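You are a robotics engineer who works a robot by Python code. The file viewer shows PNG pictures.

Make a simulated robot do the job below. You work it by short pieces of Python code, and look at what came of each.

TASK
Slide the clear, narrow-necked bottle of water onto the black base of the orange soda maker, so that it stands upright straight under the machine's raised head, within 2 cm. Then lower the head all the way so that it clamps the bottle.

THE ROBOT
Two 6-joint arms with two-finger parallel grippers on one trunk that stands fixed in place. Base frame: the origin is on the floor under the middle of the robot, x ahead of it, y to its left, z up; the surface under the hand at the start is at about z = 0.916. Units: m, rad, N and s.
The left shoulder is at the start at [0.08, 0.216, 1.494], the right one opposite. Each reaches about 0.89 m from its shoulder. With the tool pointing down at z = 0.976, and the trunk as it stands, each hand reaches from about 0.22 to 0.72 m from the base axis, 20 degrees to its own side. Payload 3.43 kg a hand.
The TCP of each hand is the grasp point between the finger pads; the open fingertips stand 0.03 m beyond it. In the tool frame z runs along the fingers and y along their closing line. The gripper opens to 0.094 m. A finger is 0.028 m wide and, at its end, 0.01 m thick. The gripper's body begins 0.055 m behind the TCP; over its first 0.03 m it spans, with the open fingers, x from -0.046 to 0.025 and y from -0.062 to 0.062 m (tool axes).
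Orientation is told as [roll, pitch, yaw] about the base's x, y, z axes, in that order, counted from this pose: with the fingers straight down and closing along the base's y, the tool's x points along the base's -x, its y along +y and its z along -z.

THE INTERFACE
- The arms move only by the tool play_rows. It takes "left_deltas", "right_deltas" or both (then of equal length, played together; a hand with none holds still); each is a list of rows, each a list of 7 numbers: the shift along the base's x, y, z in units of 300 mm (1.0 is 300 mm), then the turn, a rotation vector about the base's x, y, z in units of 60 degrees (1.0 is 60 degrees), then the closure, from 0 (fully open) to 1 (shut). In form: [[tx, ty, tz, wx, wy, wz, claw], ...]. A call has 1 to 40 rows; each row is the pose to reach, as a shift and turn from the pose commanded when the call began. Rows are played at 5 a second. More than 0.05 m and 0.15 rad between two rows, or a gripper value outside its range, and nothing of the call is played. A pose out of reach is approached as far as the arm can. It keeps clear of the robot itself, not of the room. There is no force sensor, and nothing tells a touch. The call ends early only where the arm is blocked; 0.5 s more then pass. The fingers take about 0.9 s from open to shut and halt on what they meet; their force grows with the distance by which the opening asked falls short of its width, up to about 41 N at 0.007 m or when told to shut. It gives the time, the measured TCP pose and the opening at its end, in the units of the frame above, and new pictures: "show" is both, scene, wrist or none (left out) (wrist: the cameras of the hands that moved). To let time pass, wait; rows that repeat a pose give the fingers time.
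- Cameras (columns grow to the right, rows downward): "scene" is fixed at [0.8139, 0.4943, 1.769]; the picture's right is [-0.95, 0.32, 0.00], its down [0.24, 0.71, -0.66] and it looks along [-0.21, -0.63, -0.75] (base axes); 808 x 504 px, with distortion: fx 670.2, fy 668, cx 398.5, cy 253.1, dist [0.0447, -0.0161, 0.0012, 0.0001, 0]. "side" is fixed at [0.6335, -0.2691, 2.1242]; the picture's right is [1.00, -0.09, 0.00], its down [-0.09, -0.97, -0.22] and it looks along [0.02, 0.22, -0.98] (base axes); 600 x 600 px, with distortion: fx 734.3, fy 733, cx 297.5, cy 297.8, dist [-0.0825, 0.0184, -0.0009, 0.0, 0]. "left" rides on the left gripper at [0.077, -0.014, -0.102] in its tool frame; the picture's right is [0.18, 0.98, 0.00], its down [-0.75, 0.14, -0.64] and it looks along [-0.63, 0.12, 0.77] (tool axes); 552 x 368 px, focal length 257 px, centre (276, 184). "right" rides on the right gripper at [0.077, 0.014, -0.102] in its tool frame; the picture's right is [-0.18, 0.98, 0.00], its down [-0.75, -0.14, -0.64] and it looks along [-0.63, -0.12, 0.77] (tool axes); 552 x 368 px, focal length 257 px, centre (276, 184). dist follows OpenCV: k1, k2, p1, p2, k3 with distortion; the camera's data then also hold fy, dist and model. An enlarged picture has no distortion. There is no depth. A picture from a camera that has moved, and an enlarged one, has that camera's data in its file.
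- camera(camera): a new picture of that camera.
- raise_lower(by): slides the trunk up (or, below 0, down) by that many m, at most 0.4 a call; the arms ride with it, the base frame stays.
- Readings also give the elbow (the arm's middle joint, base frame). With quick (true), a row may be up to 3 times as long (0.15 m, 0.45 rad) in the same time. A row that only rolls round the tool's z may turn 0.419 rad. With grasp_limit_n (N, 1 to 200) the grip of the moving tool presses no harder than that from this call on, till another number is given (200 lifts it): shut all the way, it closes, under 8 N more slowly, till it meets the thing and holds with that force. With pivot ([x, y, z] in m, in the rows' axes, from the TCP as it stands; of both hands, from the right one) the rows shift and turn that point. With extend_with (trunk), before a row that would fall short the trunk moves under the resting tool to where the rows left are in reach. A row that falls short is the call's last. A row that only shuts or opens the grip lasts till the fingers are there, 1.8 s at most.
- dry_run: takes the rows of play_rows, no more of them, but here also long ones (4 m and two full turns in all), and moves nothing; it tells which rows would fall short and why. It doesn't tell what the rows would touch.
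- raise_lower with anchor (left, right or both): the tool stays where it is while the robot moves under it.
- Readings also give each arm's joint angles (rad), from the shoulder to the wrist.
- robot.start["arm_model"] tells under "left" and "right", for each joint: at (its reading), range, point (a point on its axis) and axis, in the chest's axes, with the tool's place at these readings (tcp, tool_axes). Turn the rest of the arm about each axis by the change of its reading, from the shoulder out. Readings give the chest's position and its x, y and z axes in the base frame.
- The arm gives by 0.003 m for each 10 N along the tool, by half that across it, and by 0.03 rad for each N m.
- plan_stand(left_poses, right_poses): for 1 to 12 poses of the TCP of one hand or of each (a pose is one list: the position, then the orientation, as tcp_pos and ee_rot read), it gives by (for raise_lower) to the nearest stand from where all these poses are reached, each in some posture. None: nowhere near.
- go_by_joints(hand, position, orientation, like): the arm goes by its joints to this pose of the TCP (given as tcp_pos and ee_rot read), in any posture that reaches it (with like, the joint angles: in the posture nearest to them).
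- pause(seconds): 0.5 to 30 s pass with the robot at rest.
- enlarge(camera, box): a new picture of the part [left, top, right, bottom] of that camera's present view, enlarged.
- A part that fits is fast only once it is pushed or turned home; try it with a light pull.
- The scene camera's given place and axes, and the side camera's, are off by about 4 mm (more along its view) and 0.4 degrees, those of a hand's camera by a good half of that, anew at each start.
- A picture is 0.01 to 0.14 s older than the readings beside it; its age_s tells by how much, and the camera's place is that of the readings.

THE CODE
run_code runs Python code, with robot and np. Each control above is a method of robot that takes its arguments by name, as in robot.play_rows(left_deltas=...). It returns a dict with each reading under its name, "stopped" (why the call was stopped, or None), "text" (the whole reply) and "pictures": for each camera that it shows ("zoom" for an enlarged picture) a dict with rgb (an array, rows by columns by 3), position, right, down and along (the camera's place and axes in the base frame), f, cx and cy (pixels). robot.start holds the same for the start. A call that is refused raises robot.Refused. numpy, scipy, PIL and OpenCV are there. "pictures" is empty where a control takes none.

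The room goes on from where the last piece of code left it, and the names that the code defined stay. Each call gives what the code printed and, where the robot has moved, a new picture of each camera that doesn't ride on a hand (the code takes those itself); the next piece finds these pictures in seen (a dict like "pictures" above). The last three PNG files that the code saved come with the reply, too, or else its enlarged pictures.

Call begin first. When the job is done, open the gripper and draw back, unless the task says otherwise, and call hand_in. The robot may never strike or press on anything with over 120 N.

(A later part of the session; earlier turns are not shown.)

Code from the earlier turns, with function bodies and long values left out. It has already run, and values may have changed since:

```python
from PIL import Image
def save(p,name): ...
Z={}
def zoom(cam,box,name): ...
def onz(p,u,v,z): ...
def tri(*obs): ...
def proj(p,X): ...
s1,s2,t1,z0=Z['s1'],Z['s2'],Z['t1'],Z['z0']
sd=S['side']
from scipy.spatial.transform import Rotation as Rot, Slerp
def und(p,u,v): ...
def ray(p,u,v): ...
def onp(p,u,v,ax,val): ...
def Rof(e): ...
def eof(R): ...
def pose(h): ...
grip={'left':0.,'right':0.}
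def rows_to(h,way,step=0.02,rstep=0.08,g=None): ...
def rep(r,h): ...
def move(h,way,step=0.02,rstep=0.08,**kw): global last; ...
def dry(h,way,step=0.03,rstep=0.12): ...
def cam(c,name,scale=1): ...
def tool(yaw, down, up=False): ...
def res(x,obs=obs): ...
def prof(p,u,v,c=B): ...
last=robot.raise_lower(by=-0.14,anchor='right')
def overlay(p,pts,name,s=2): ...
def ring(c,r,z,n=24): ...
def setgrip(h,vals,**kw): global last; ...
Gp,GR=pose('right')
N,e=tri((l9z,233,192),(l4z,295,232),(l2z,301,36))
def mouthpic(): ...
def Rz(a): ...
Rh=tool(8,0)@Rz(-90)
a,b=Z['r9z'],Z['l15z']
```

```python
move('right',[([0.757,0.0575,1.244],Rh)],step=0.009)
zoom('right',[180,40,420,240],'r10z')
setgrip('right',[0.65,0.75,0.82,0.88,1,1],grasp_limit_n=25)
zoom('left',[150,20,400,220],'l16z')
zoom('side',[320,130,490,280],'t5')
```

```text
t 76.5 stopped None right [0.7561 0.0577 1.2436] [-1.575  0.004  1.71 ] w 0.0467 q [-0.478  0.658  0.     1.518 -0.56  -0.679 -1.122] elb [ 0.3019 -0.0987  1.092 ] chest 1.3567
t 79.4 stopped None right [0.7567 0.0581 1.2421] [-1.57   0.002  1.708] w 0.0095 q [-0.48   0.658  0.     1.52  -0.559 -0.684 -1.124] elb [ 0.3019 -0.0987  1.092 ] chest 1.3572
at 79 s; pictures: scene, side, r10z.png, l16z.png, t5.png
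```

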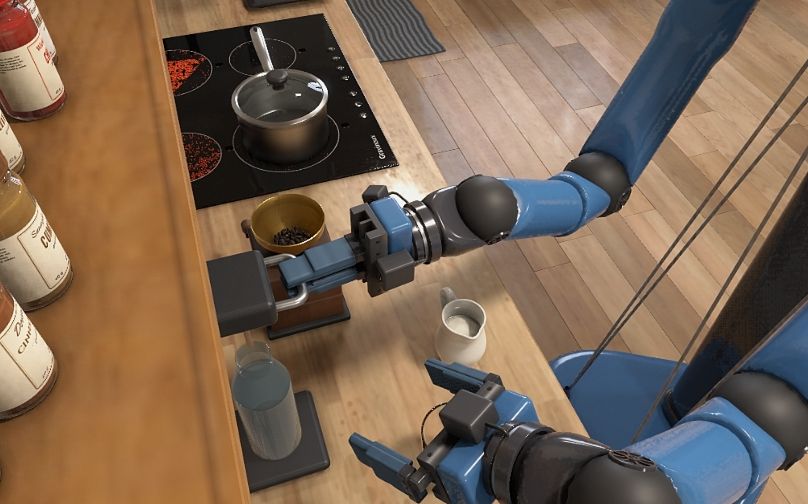

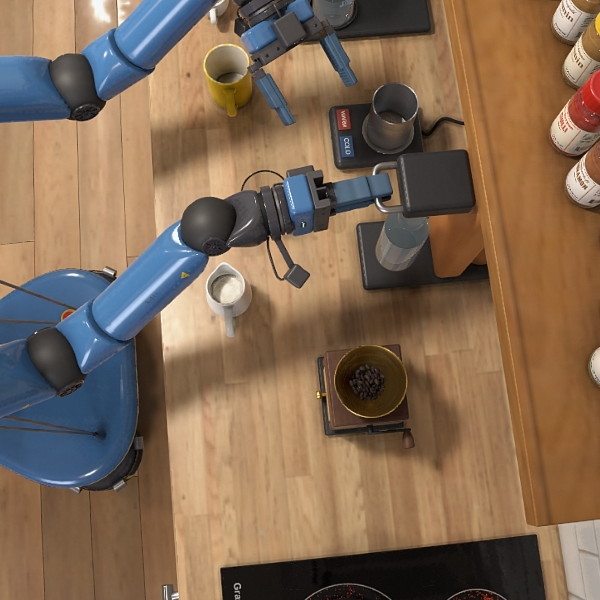

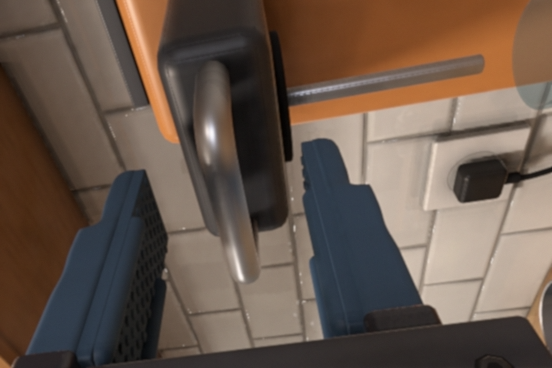

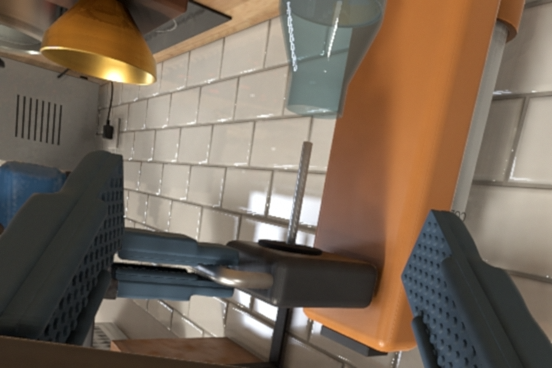

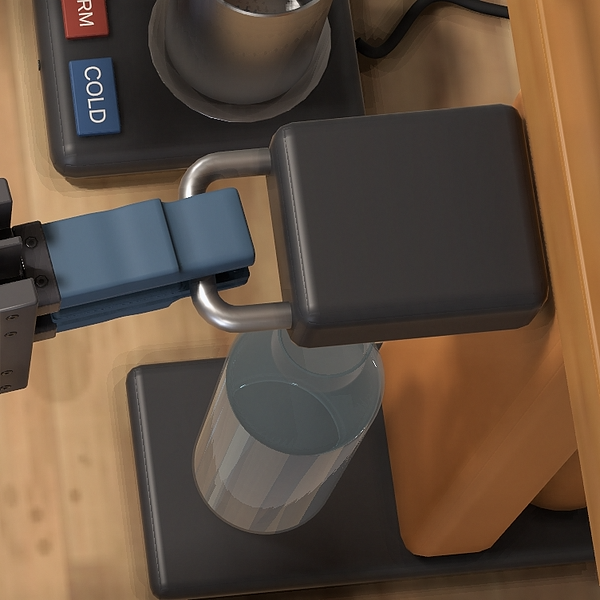

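```python
H,HR=pose('right')
def down(dz,step=0.004):
    global last
    n=int(np.ceil(abs(dz)/step))
    rows=[[0,0,-dz*(i+1)/n/0.3,0,0,0,1.0] for i in range(n)]
    last=robot.play_rows(right_deltas=rows); rep(last,'right')
    if last['stopped']: print(last['text'])
down(0.03)
zoom('left',[150,20,400,220],'l17z')
zoom('right',[180,0,500,240],'r11z')
```

```text
t 81.2 stopped None right [0.7566 0.0578 1.2157] [-1.58   0.     1.706] w 0.0095 q [-0.478  0.625  0.     1.485 -0.613 -0.621 -1.056] elb [ 0.2936 -0.1033  1.0834] chest 1.3573
at 81 s; pictures: scene, side, l17z.png, r11z.png
```

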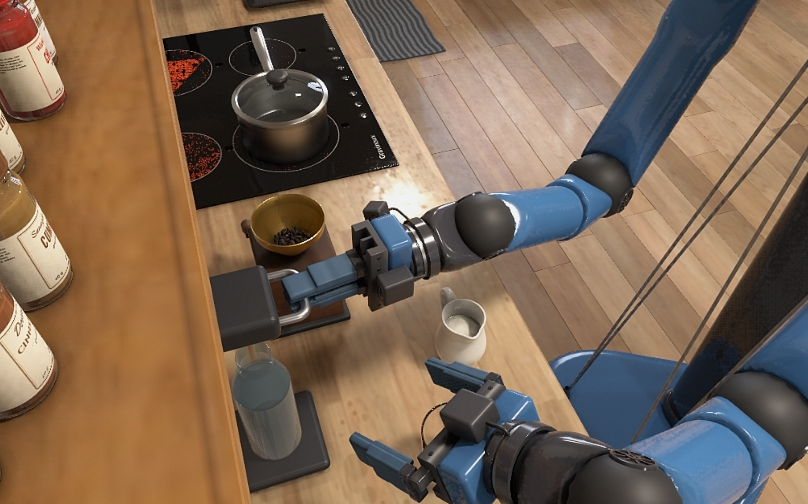

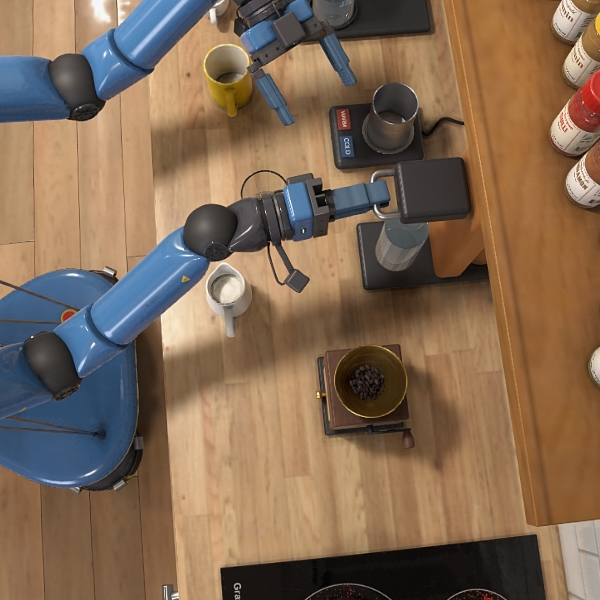

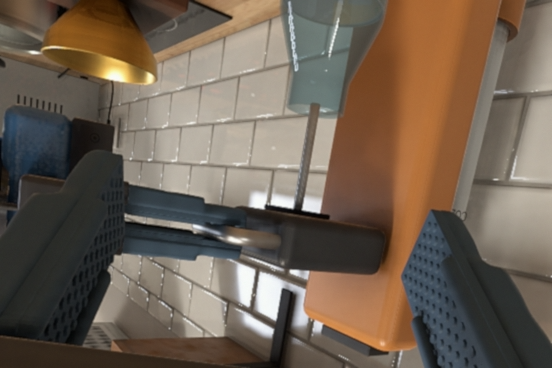

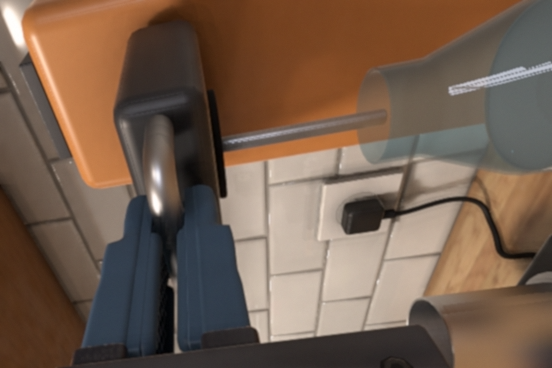

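```python
down(0.05)
move('left',[([0.705,0.225,1.125],tool(-58,34))])
zoom('left',[215,105,365,205],'l18z')
zoom('right',[180,0,500,240],'r12z')
```

```text
t 84.1 stopped None right [0.7558 0.0575 1.167 ] [-1.58   0.     1.706] w 0.0095 q [-0.478  0.572  0.     1.412 -0.738 -0.522 -0.908] elb [ 0.2836 -0.112   1.0733] chest 1.3573
t 86.0 stopped None left [0.7051 0.2261 1.1265] [-0.003 -0.979 -1.008] w 0.0941 q [ 0.283  0.714  0.     1.405  0.932 -1.669 -0.969] elb [0.3372 0.2885 1.107 ] chest 1.3573
at 86 s; pictures: scene, side, l18z.png, r12z.png
```

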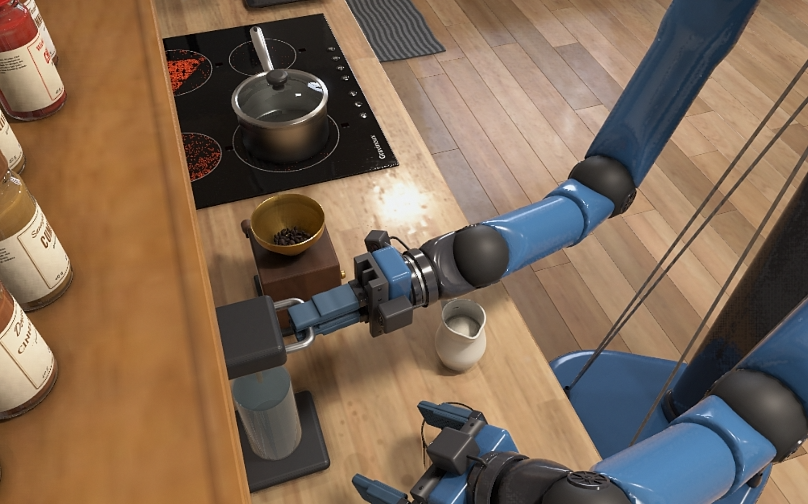

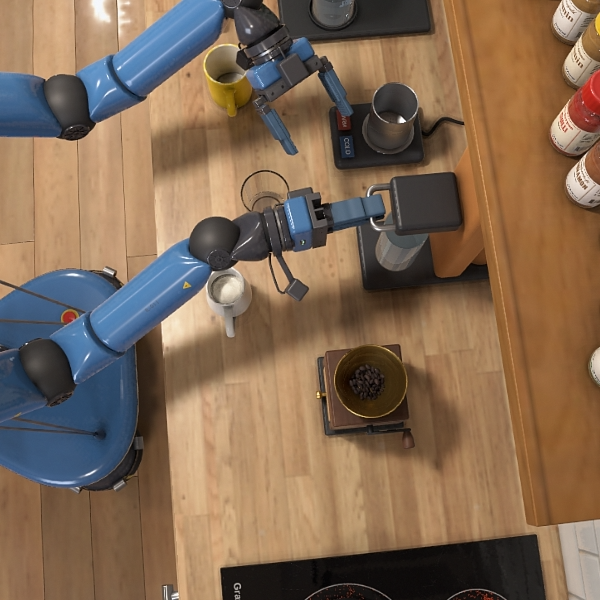

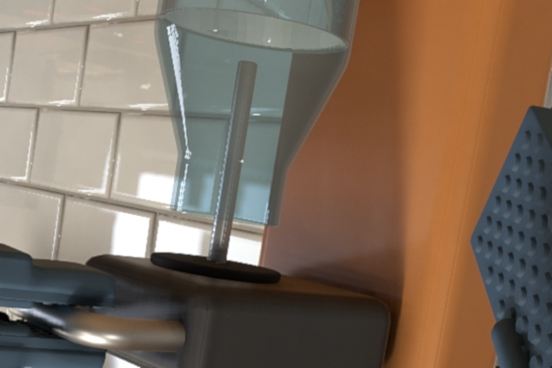

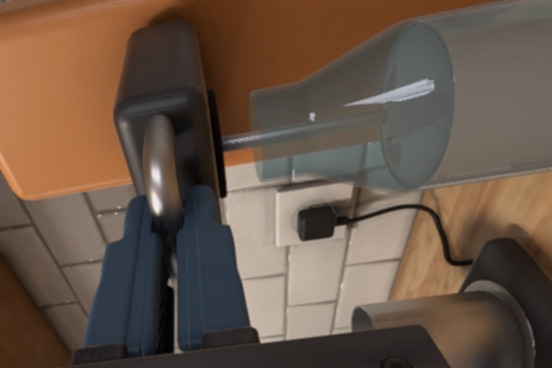

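```python
a=Z['l18z']; print(prof(a,226,218,N),prof(a,217,263,N))
ims=[]
def gappic(): return robot.enlarge(camera='left',box=[235,110,325,190])['pictures']['zoom']
for dz in [0.010,0.004,0.004,0.003]:
    down(dz,step=0.002); ims.append(gappic())
def sheet(ims,name):
    Image.fromarray(np.vstack([np.hstack([i['rgb'] for i in ims[k:k+2]]) for k in range(0,len(ims),2)]).astype('uint8')).save(name)
sheet(ims,'seq.png')
```

```text
(np.float64(0.0003987415167148028), np.float64(1.1269753452526425)) (np.float64(0.0002906589791357491), np.float64(1.1435203629240622))
t 87.4 stopped None right [0.758  0.0583 1.1503] [-1.571  0.001  1.707] w 0.0095 q [-0.48   0.56   0.     1.389 -0.77  -0.504 -0.869] elb [ 0.2797 -0.1132  1.0692] chest 1.3567
t 87.9 stopped None right [0.7569 0.0585 1.1501] [-1.571  0.001  1.707] w 0.0095 q [-0.478  0.56   0.     1.384 -0.773 -0.499 -0.864] elb [ 0.2816 -0.1139  1.0668] chest 1.3555
t 88.5 stopped None right [0.7569 0.0585 1.15  ] [-1.575  0.     1.708] w 0.0095 q [-0.478  0.56   0.     1.379 -0.785 -0.49  -0.85 ] elb [ 0.2816 -0.1139  1.0668] chest 1.3567
t 89.1 stopped None right [0.7569 0.0585 1.1499] [-1.583  0.     1.71 ] w 0.0095 q [-0.478  0.559  0.     1.377 -0.796 -0.485 -0.84 ] elb [ 0.2816 -0.1139  1.0668] chest 1.3567
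at 89 s; pictures: scene, side, seq.png
```

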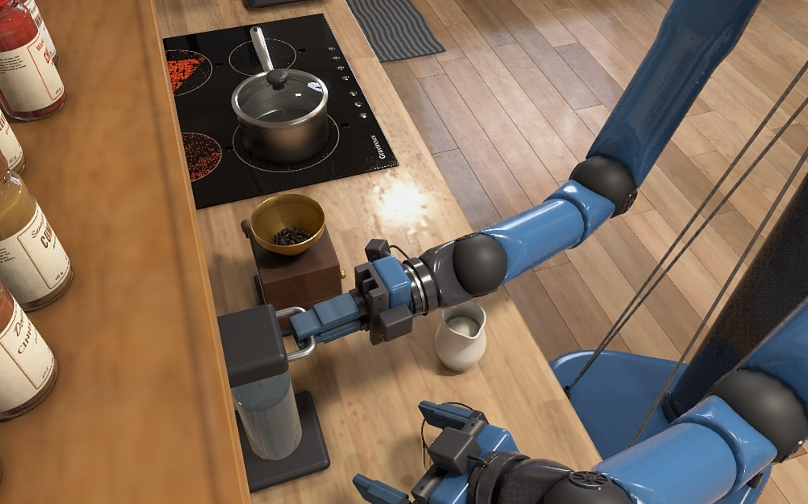

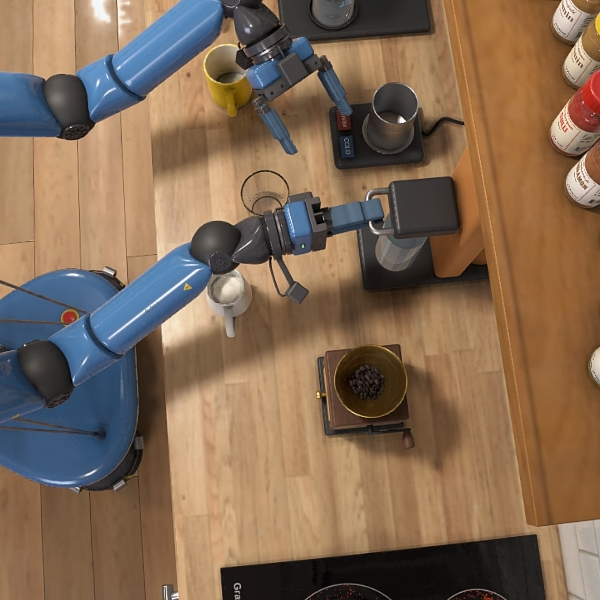

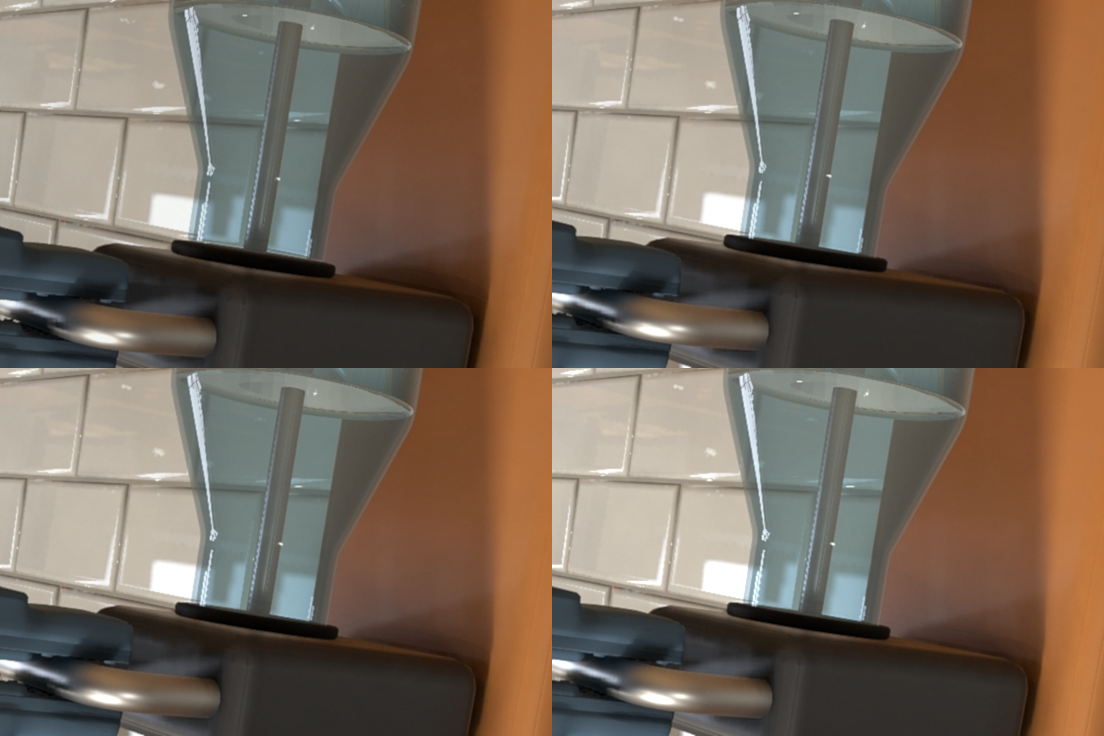

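```python
ims=[]
down(0.003,step=0.0015); ims.append(gappic())
down(-0.0085,step=0.002); ims.append(gappic())
setgrip('right',[0.88,0.8,0.7,0.6,0.6]); ims.append(gappic())
p0,_=pose('right')
move('right',[(p0+[-0.075,-0.012,0],None)],step=0.01); ims.append(gappic())
sheet(ims,'seq.png')
```

```text
t 89.9 stopped None right [0.7569 0.0585 1.1497] [-1.589  0.003  1.709] w 0.0095 q [-0.476  0.56   0.     1.368 -0.812 -0.475 -0.826] elb [ 0.2816 -0.1139  1.0668] chest 1.3567
t 91.1 stopped None right [0.7569 0.0585 1.1499] [-1.58   0.002  1.711] w 0.0095 q [-0.478  0.559  0.     1.381 -0.791 -0.487 -0.846] elb [ 0.2758 -0.1122  1.0687] chest 1.3572
t 93.7 stopped None right [0.7565 0.058  1.148 ] [-1.573 -0.002  1.711] w 0.0375 q [-0.478  0.553  0.     1.384 -0.78  -0.492 -0.852] elb [ 0.2754 -0.1163  1.0688] chest 1.3573
t 95.6 stopped None right [0.6812 0.0443 1.1481] [-1.573 -0.002  1.711] w 0.0375 q [-0.529  0.361  0.     1.7   -0.719 -0.614 -0.949] elb [ 0.2198 -0.1332  1.0311] chest 1.3559
at 96 s; pictures: scene, side, seq.png
```

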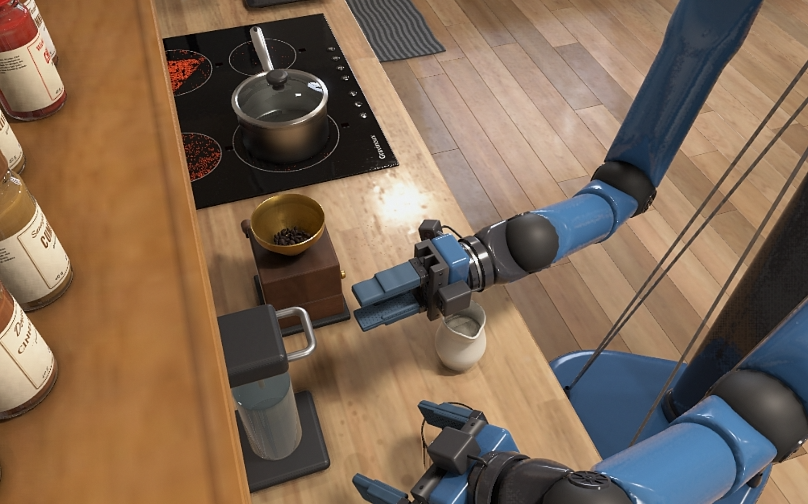

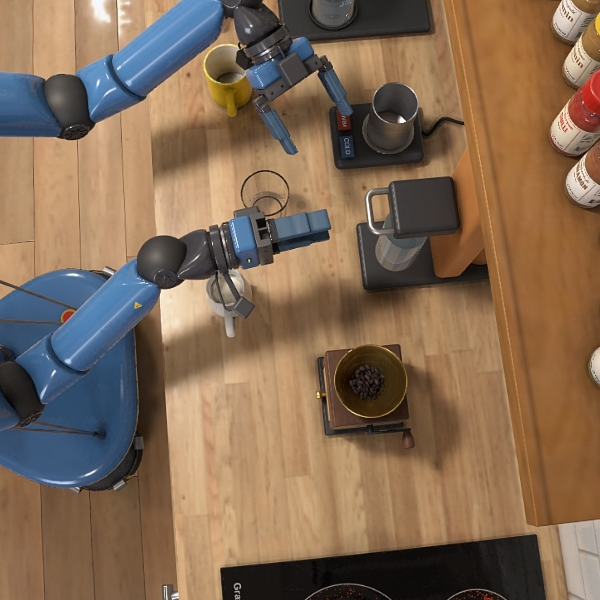

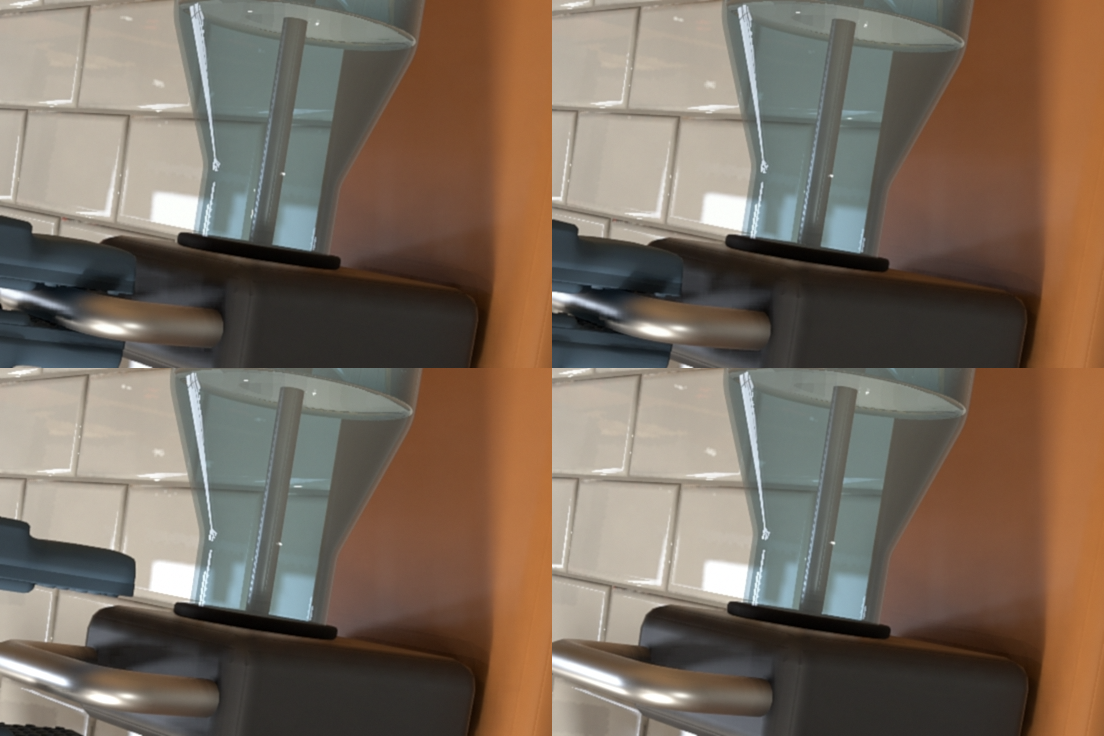

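```python
grip['right']=0.0
move('right',[([0.66,-0.05,1.24],None),([0.62,-0.16,1.27],tool(8,20))],rstep=0.1)
last=robot.pause(seconds=5)
zoom('left',[150,0,420,215],'fin1')
move('left',[([0.66,0.26,1.20],tool(-35,35)),([0.61,0.29,1.24],tool(-15,30))])
p=robot.camera(camera='side')['pictures']['side']
Image.fromarray(np.hstack([sd['rgb'],p['rgb']]).astype('uint8')).save('cmp.png')
zoom('scene',[190,280,380,504],'fin2')
```

```text
t 100.6 stopped None right [ 0.6208 -0.1593  1.2692] [ 0.    -1.225  0.14 ] w 0.094 q [-0.086  0.494  0.     2.29   0.051 -1.56  -0.019] elb [ 0.2851 -0.2007  1.0547] chest 1.3559
t 108.3 stopped None left [0.6099 0.2904 1.2393] [ 0.003 -1.048 -0.259] w 0.0941 q [ 0.323  0.539  0.     2.199  0.503 -1.747 -0.222] elb [0.2856 0.2846 1.0657] chest 1.3559
at 108 s; pictures: scene, side, fin1.png, cmp.png, fin2.png
```

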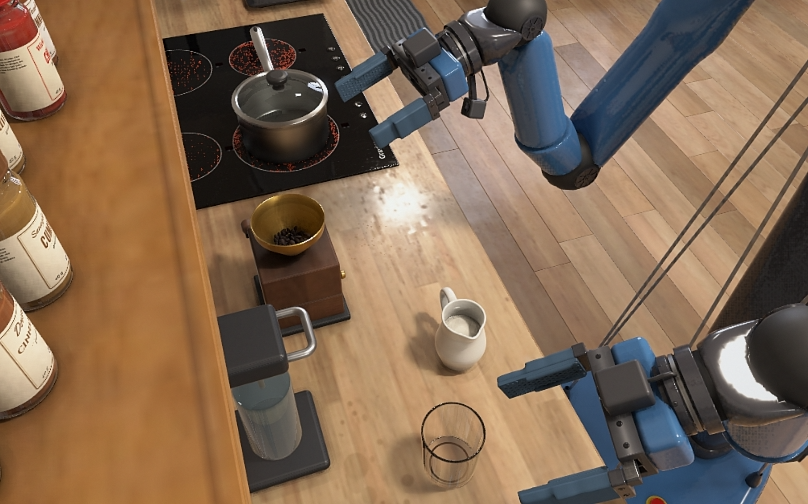

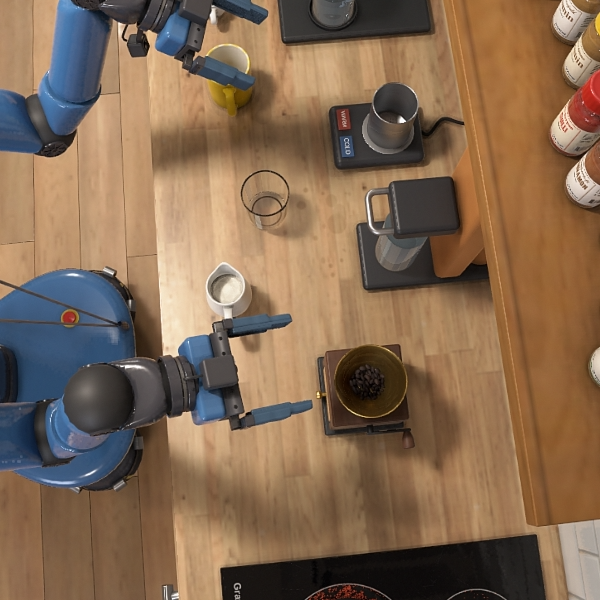

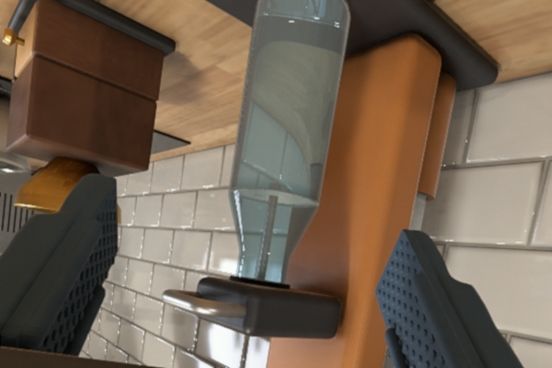

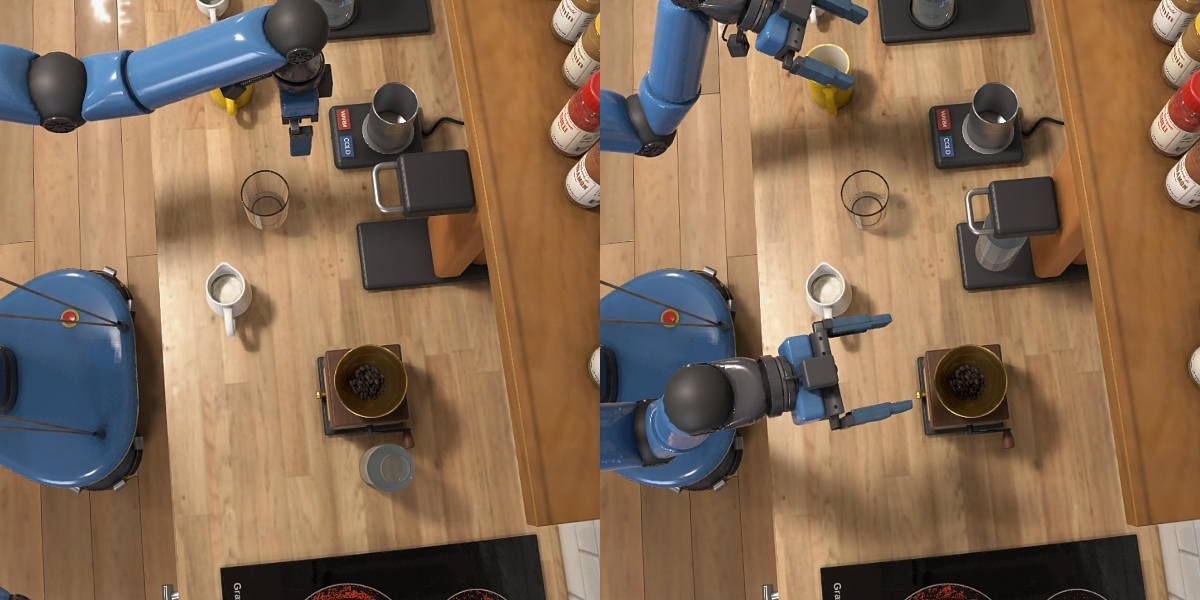

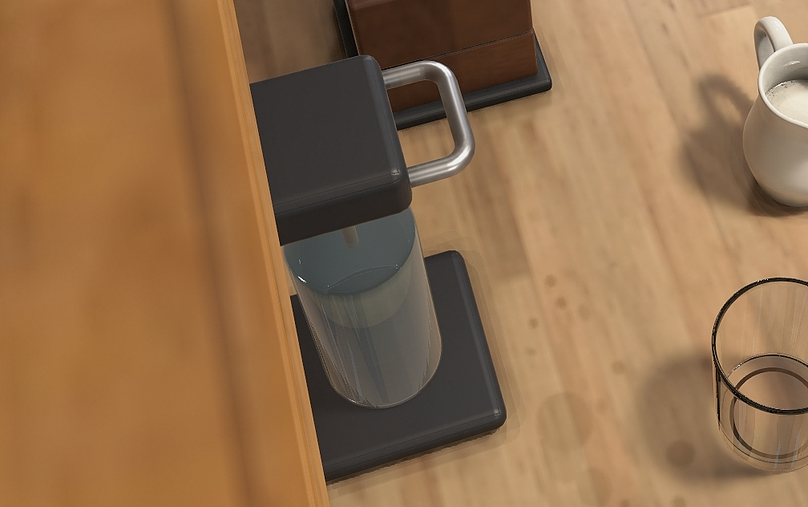

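Request:
hand_in()

```text
Handed in.
```

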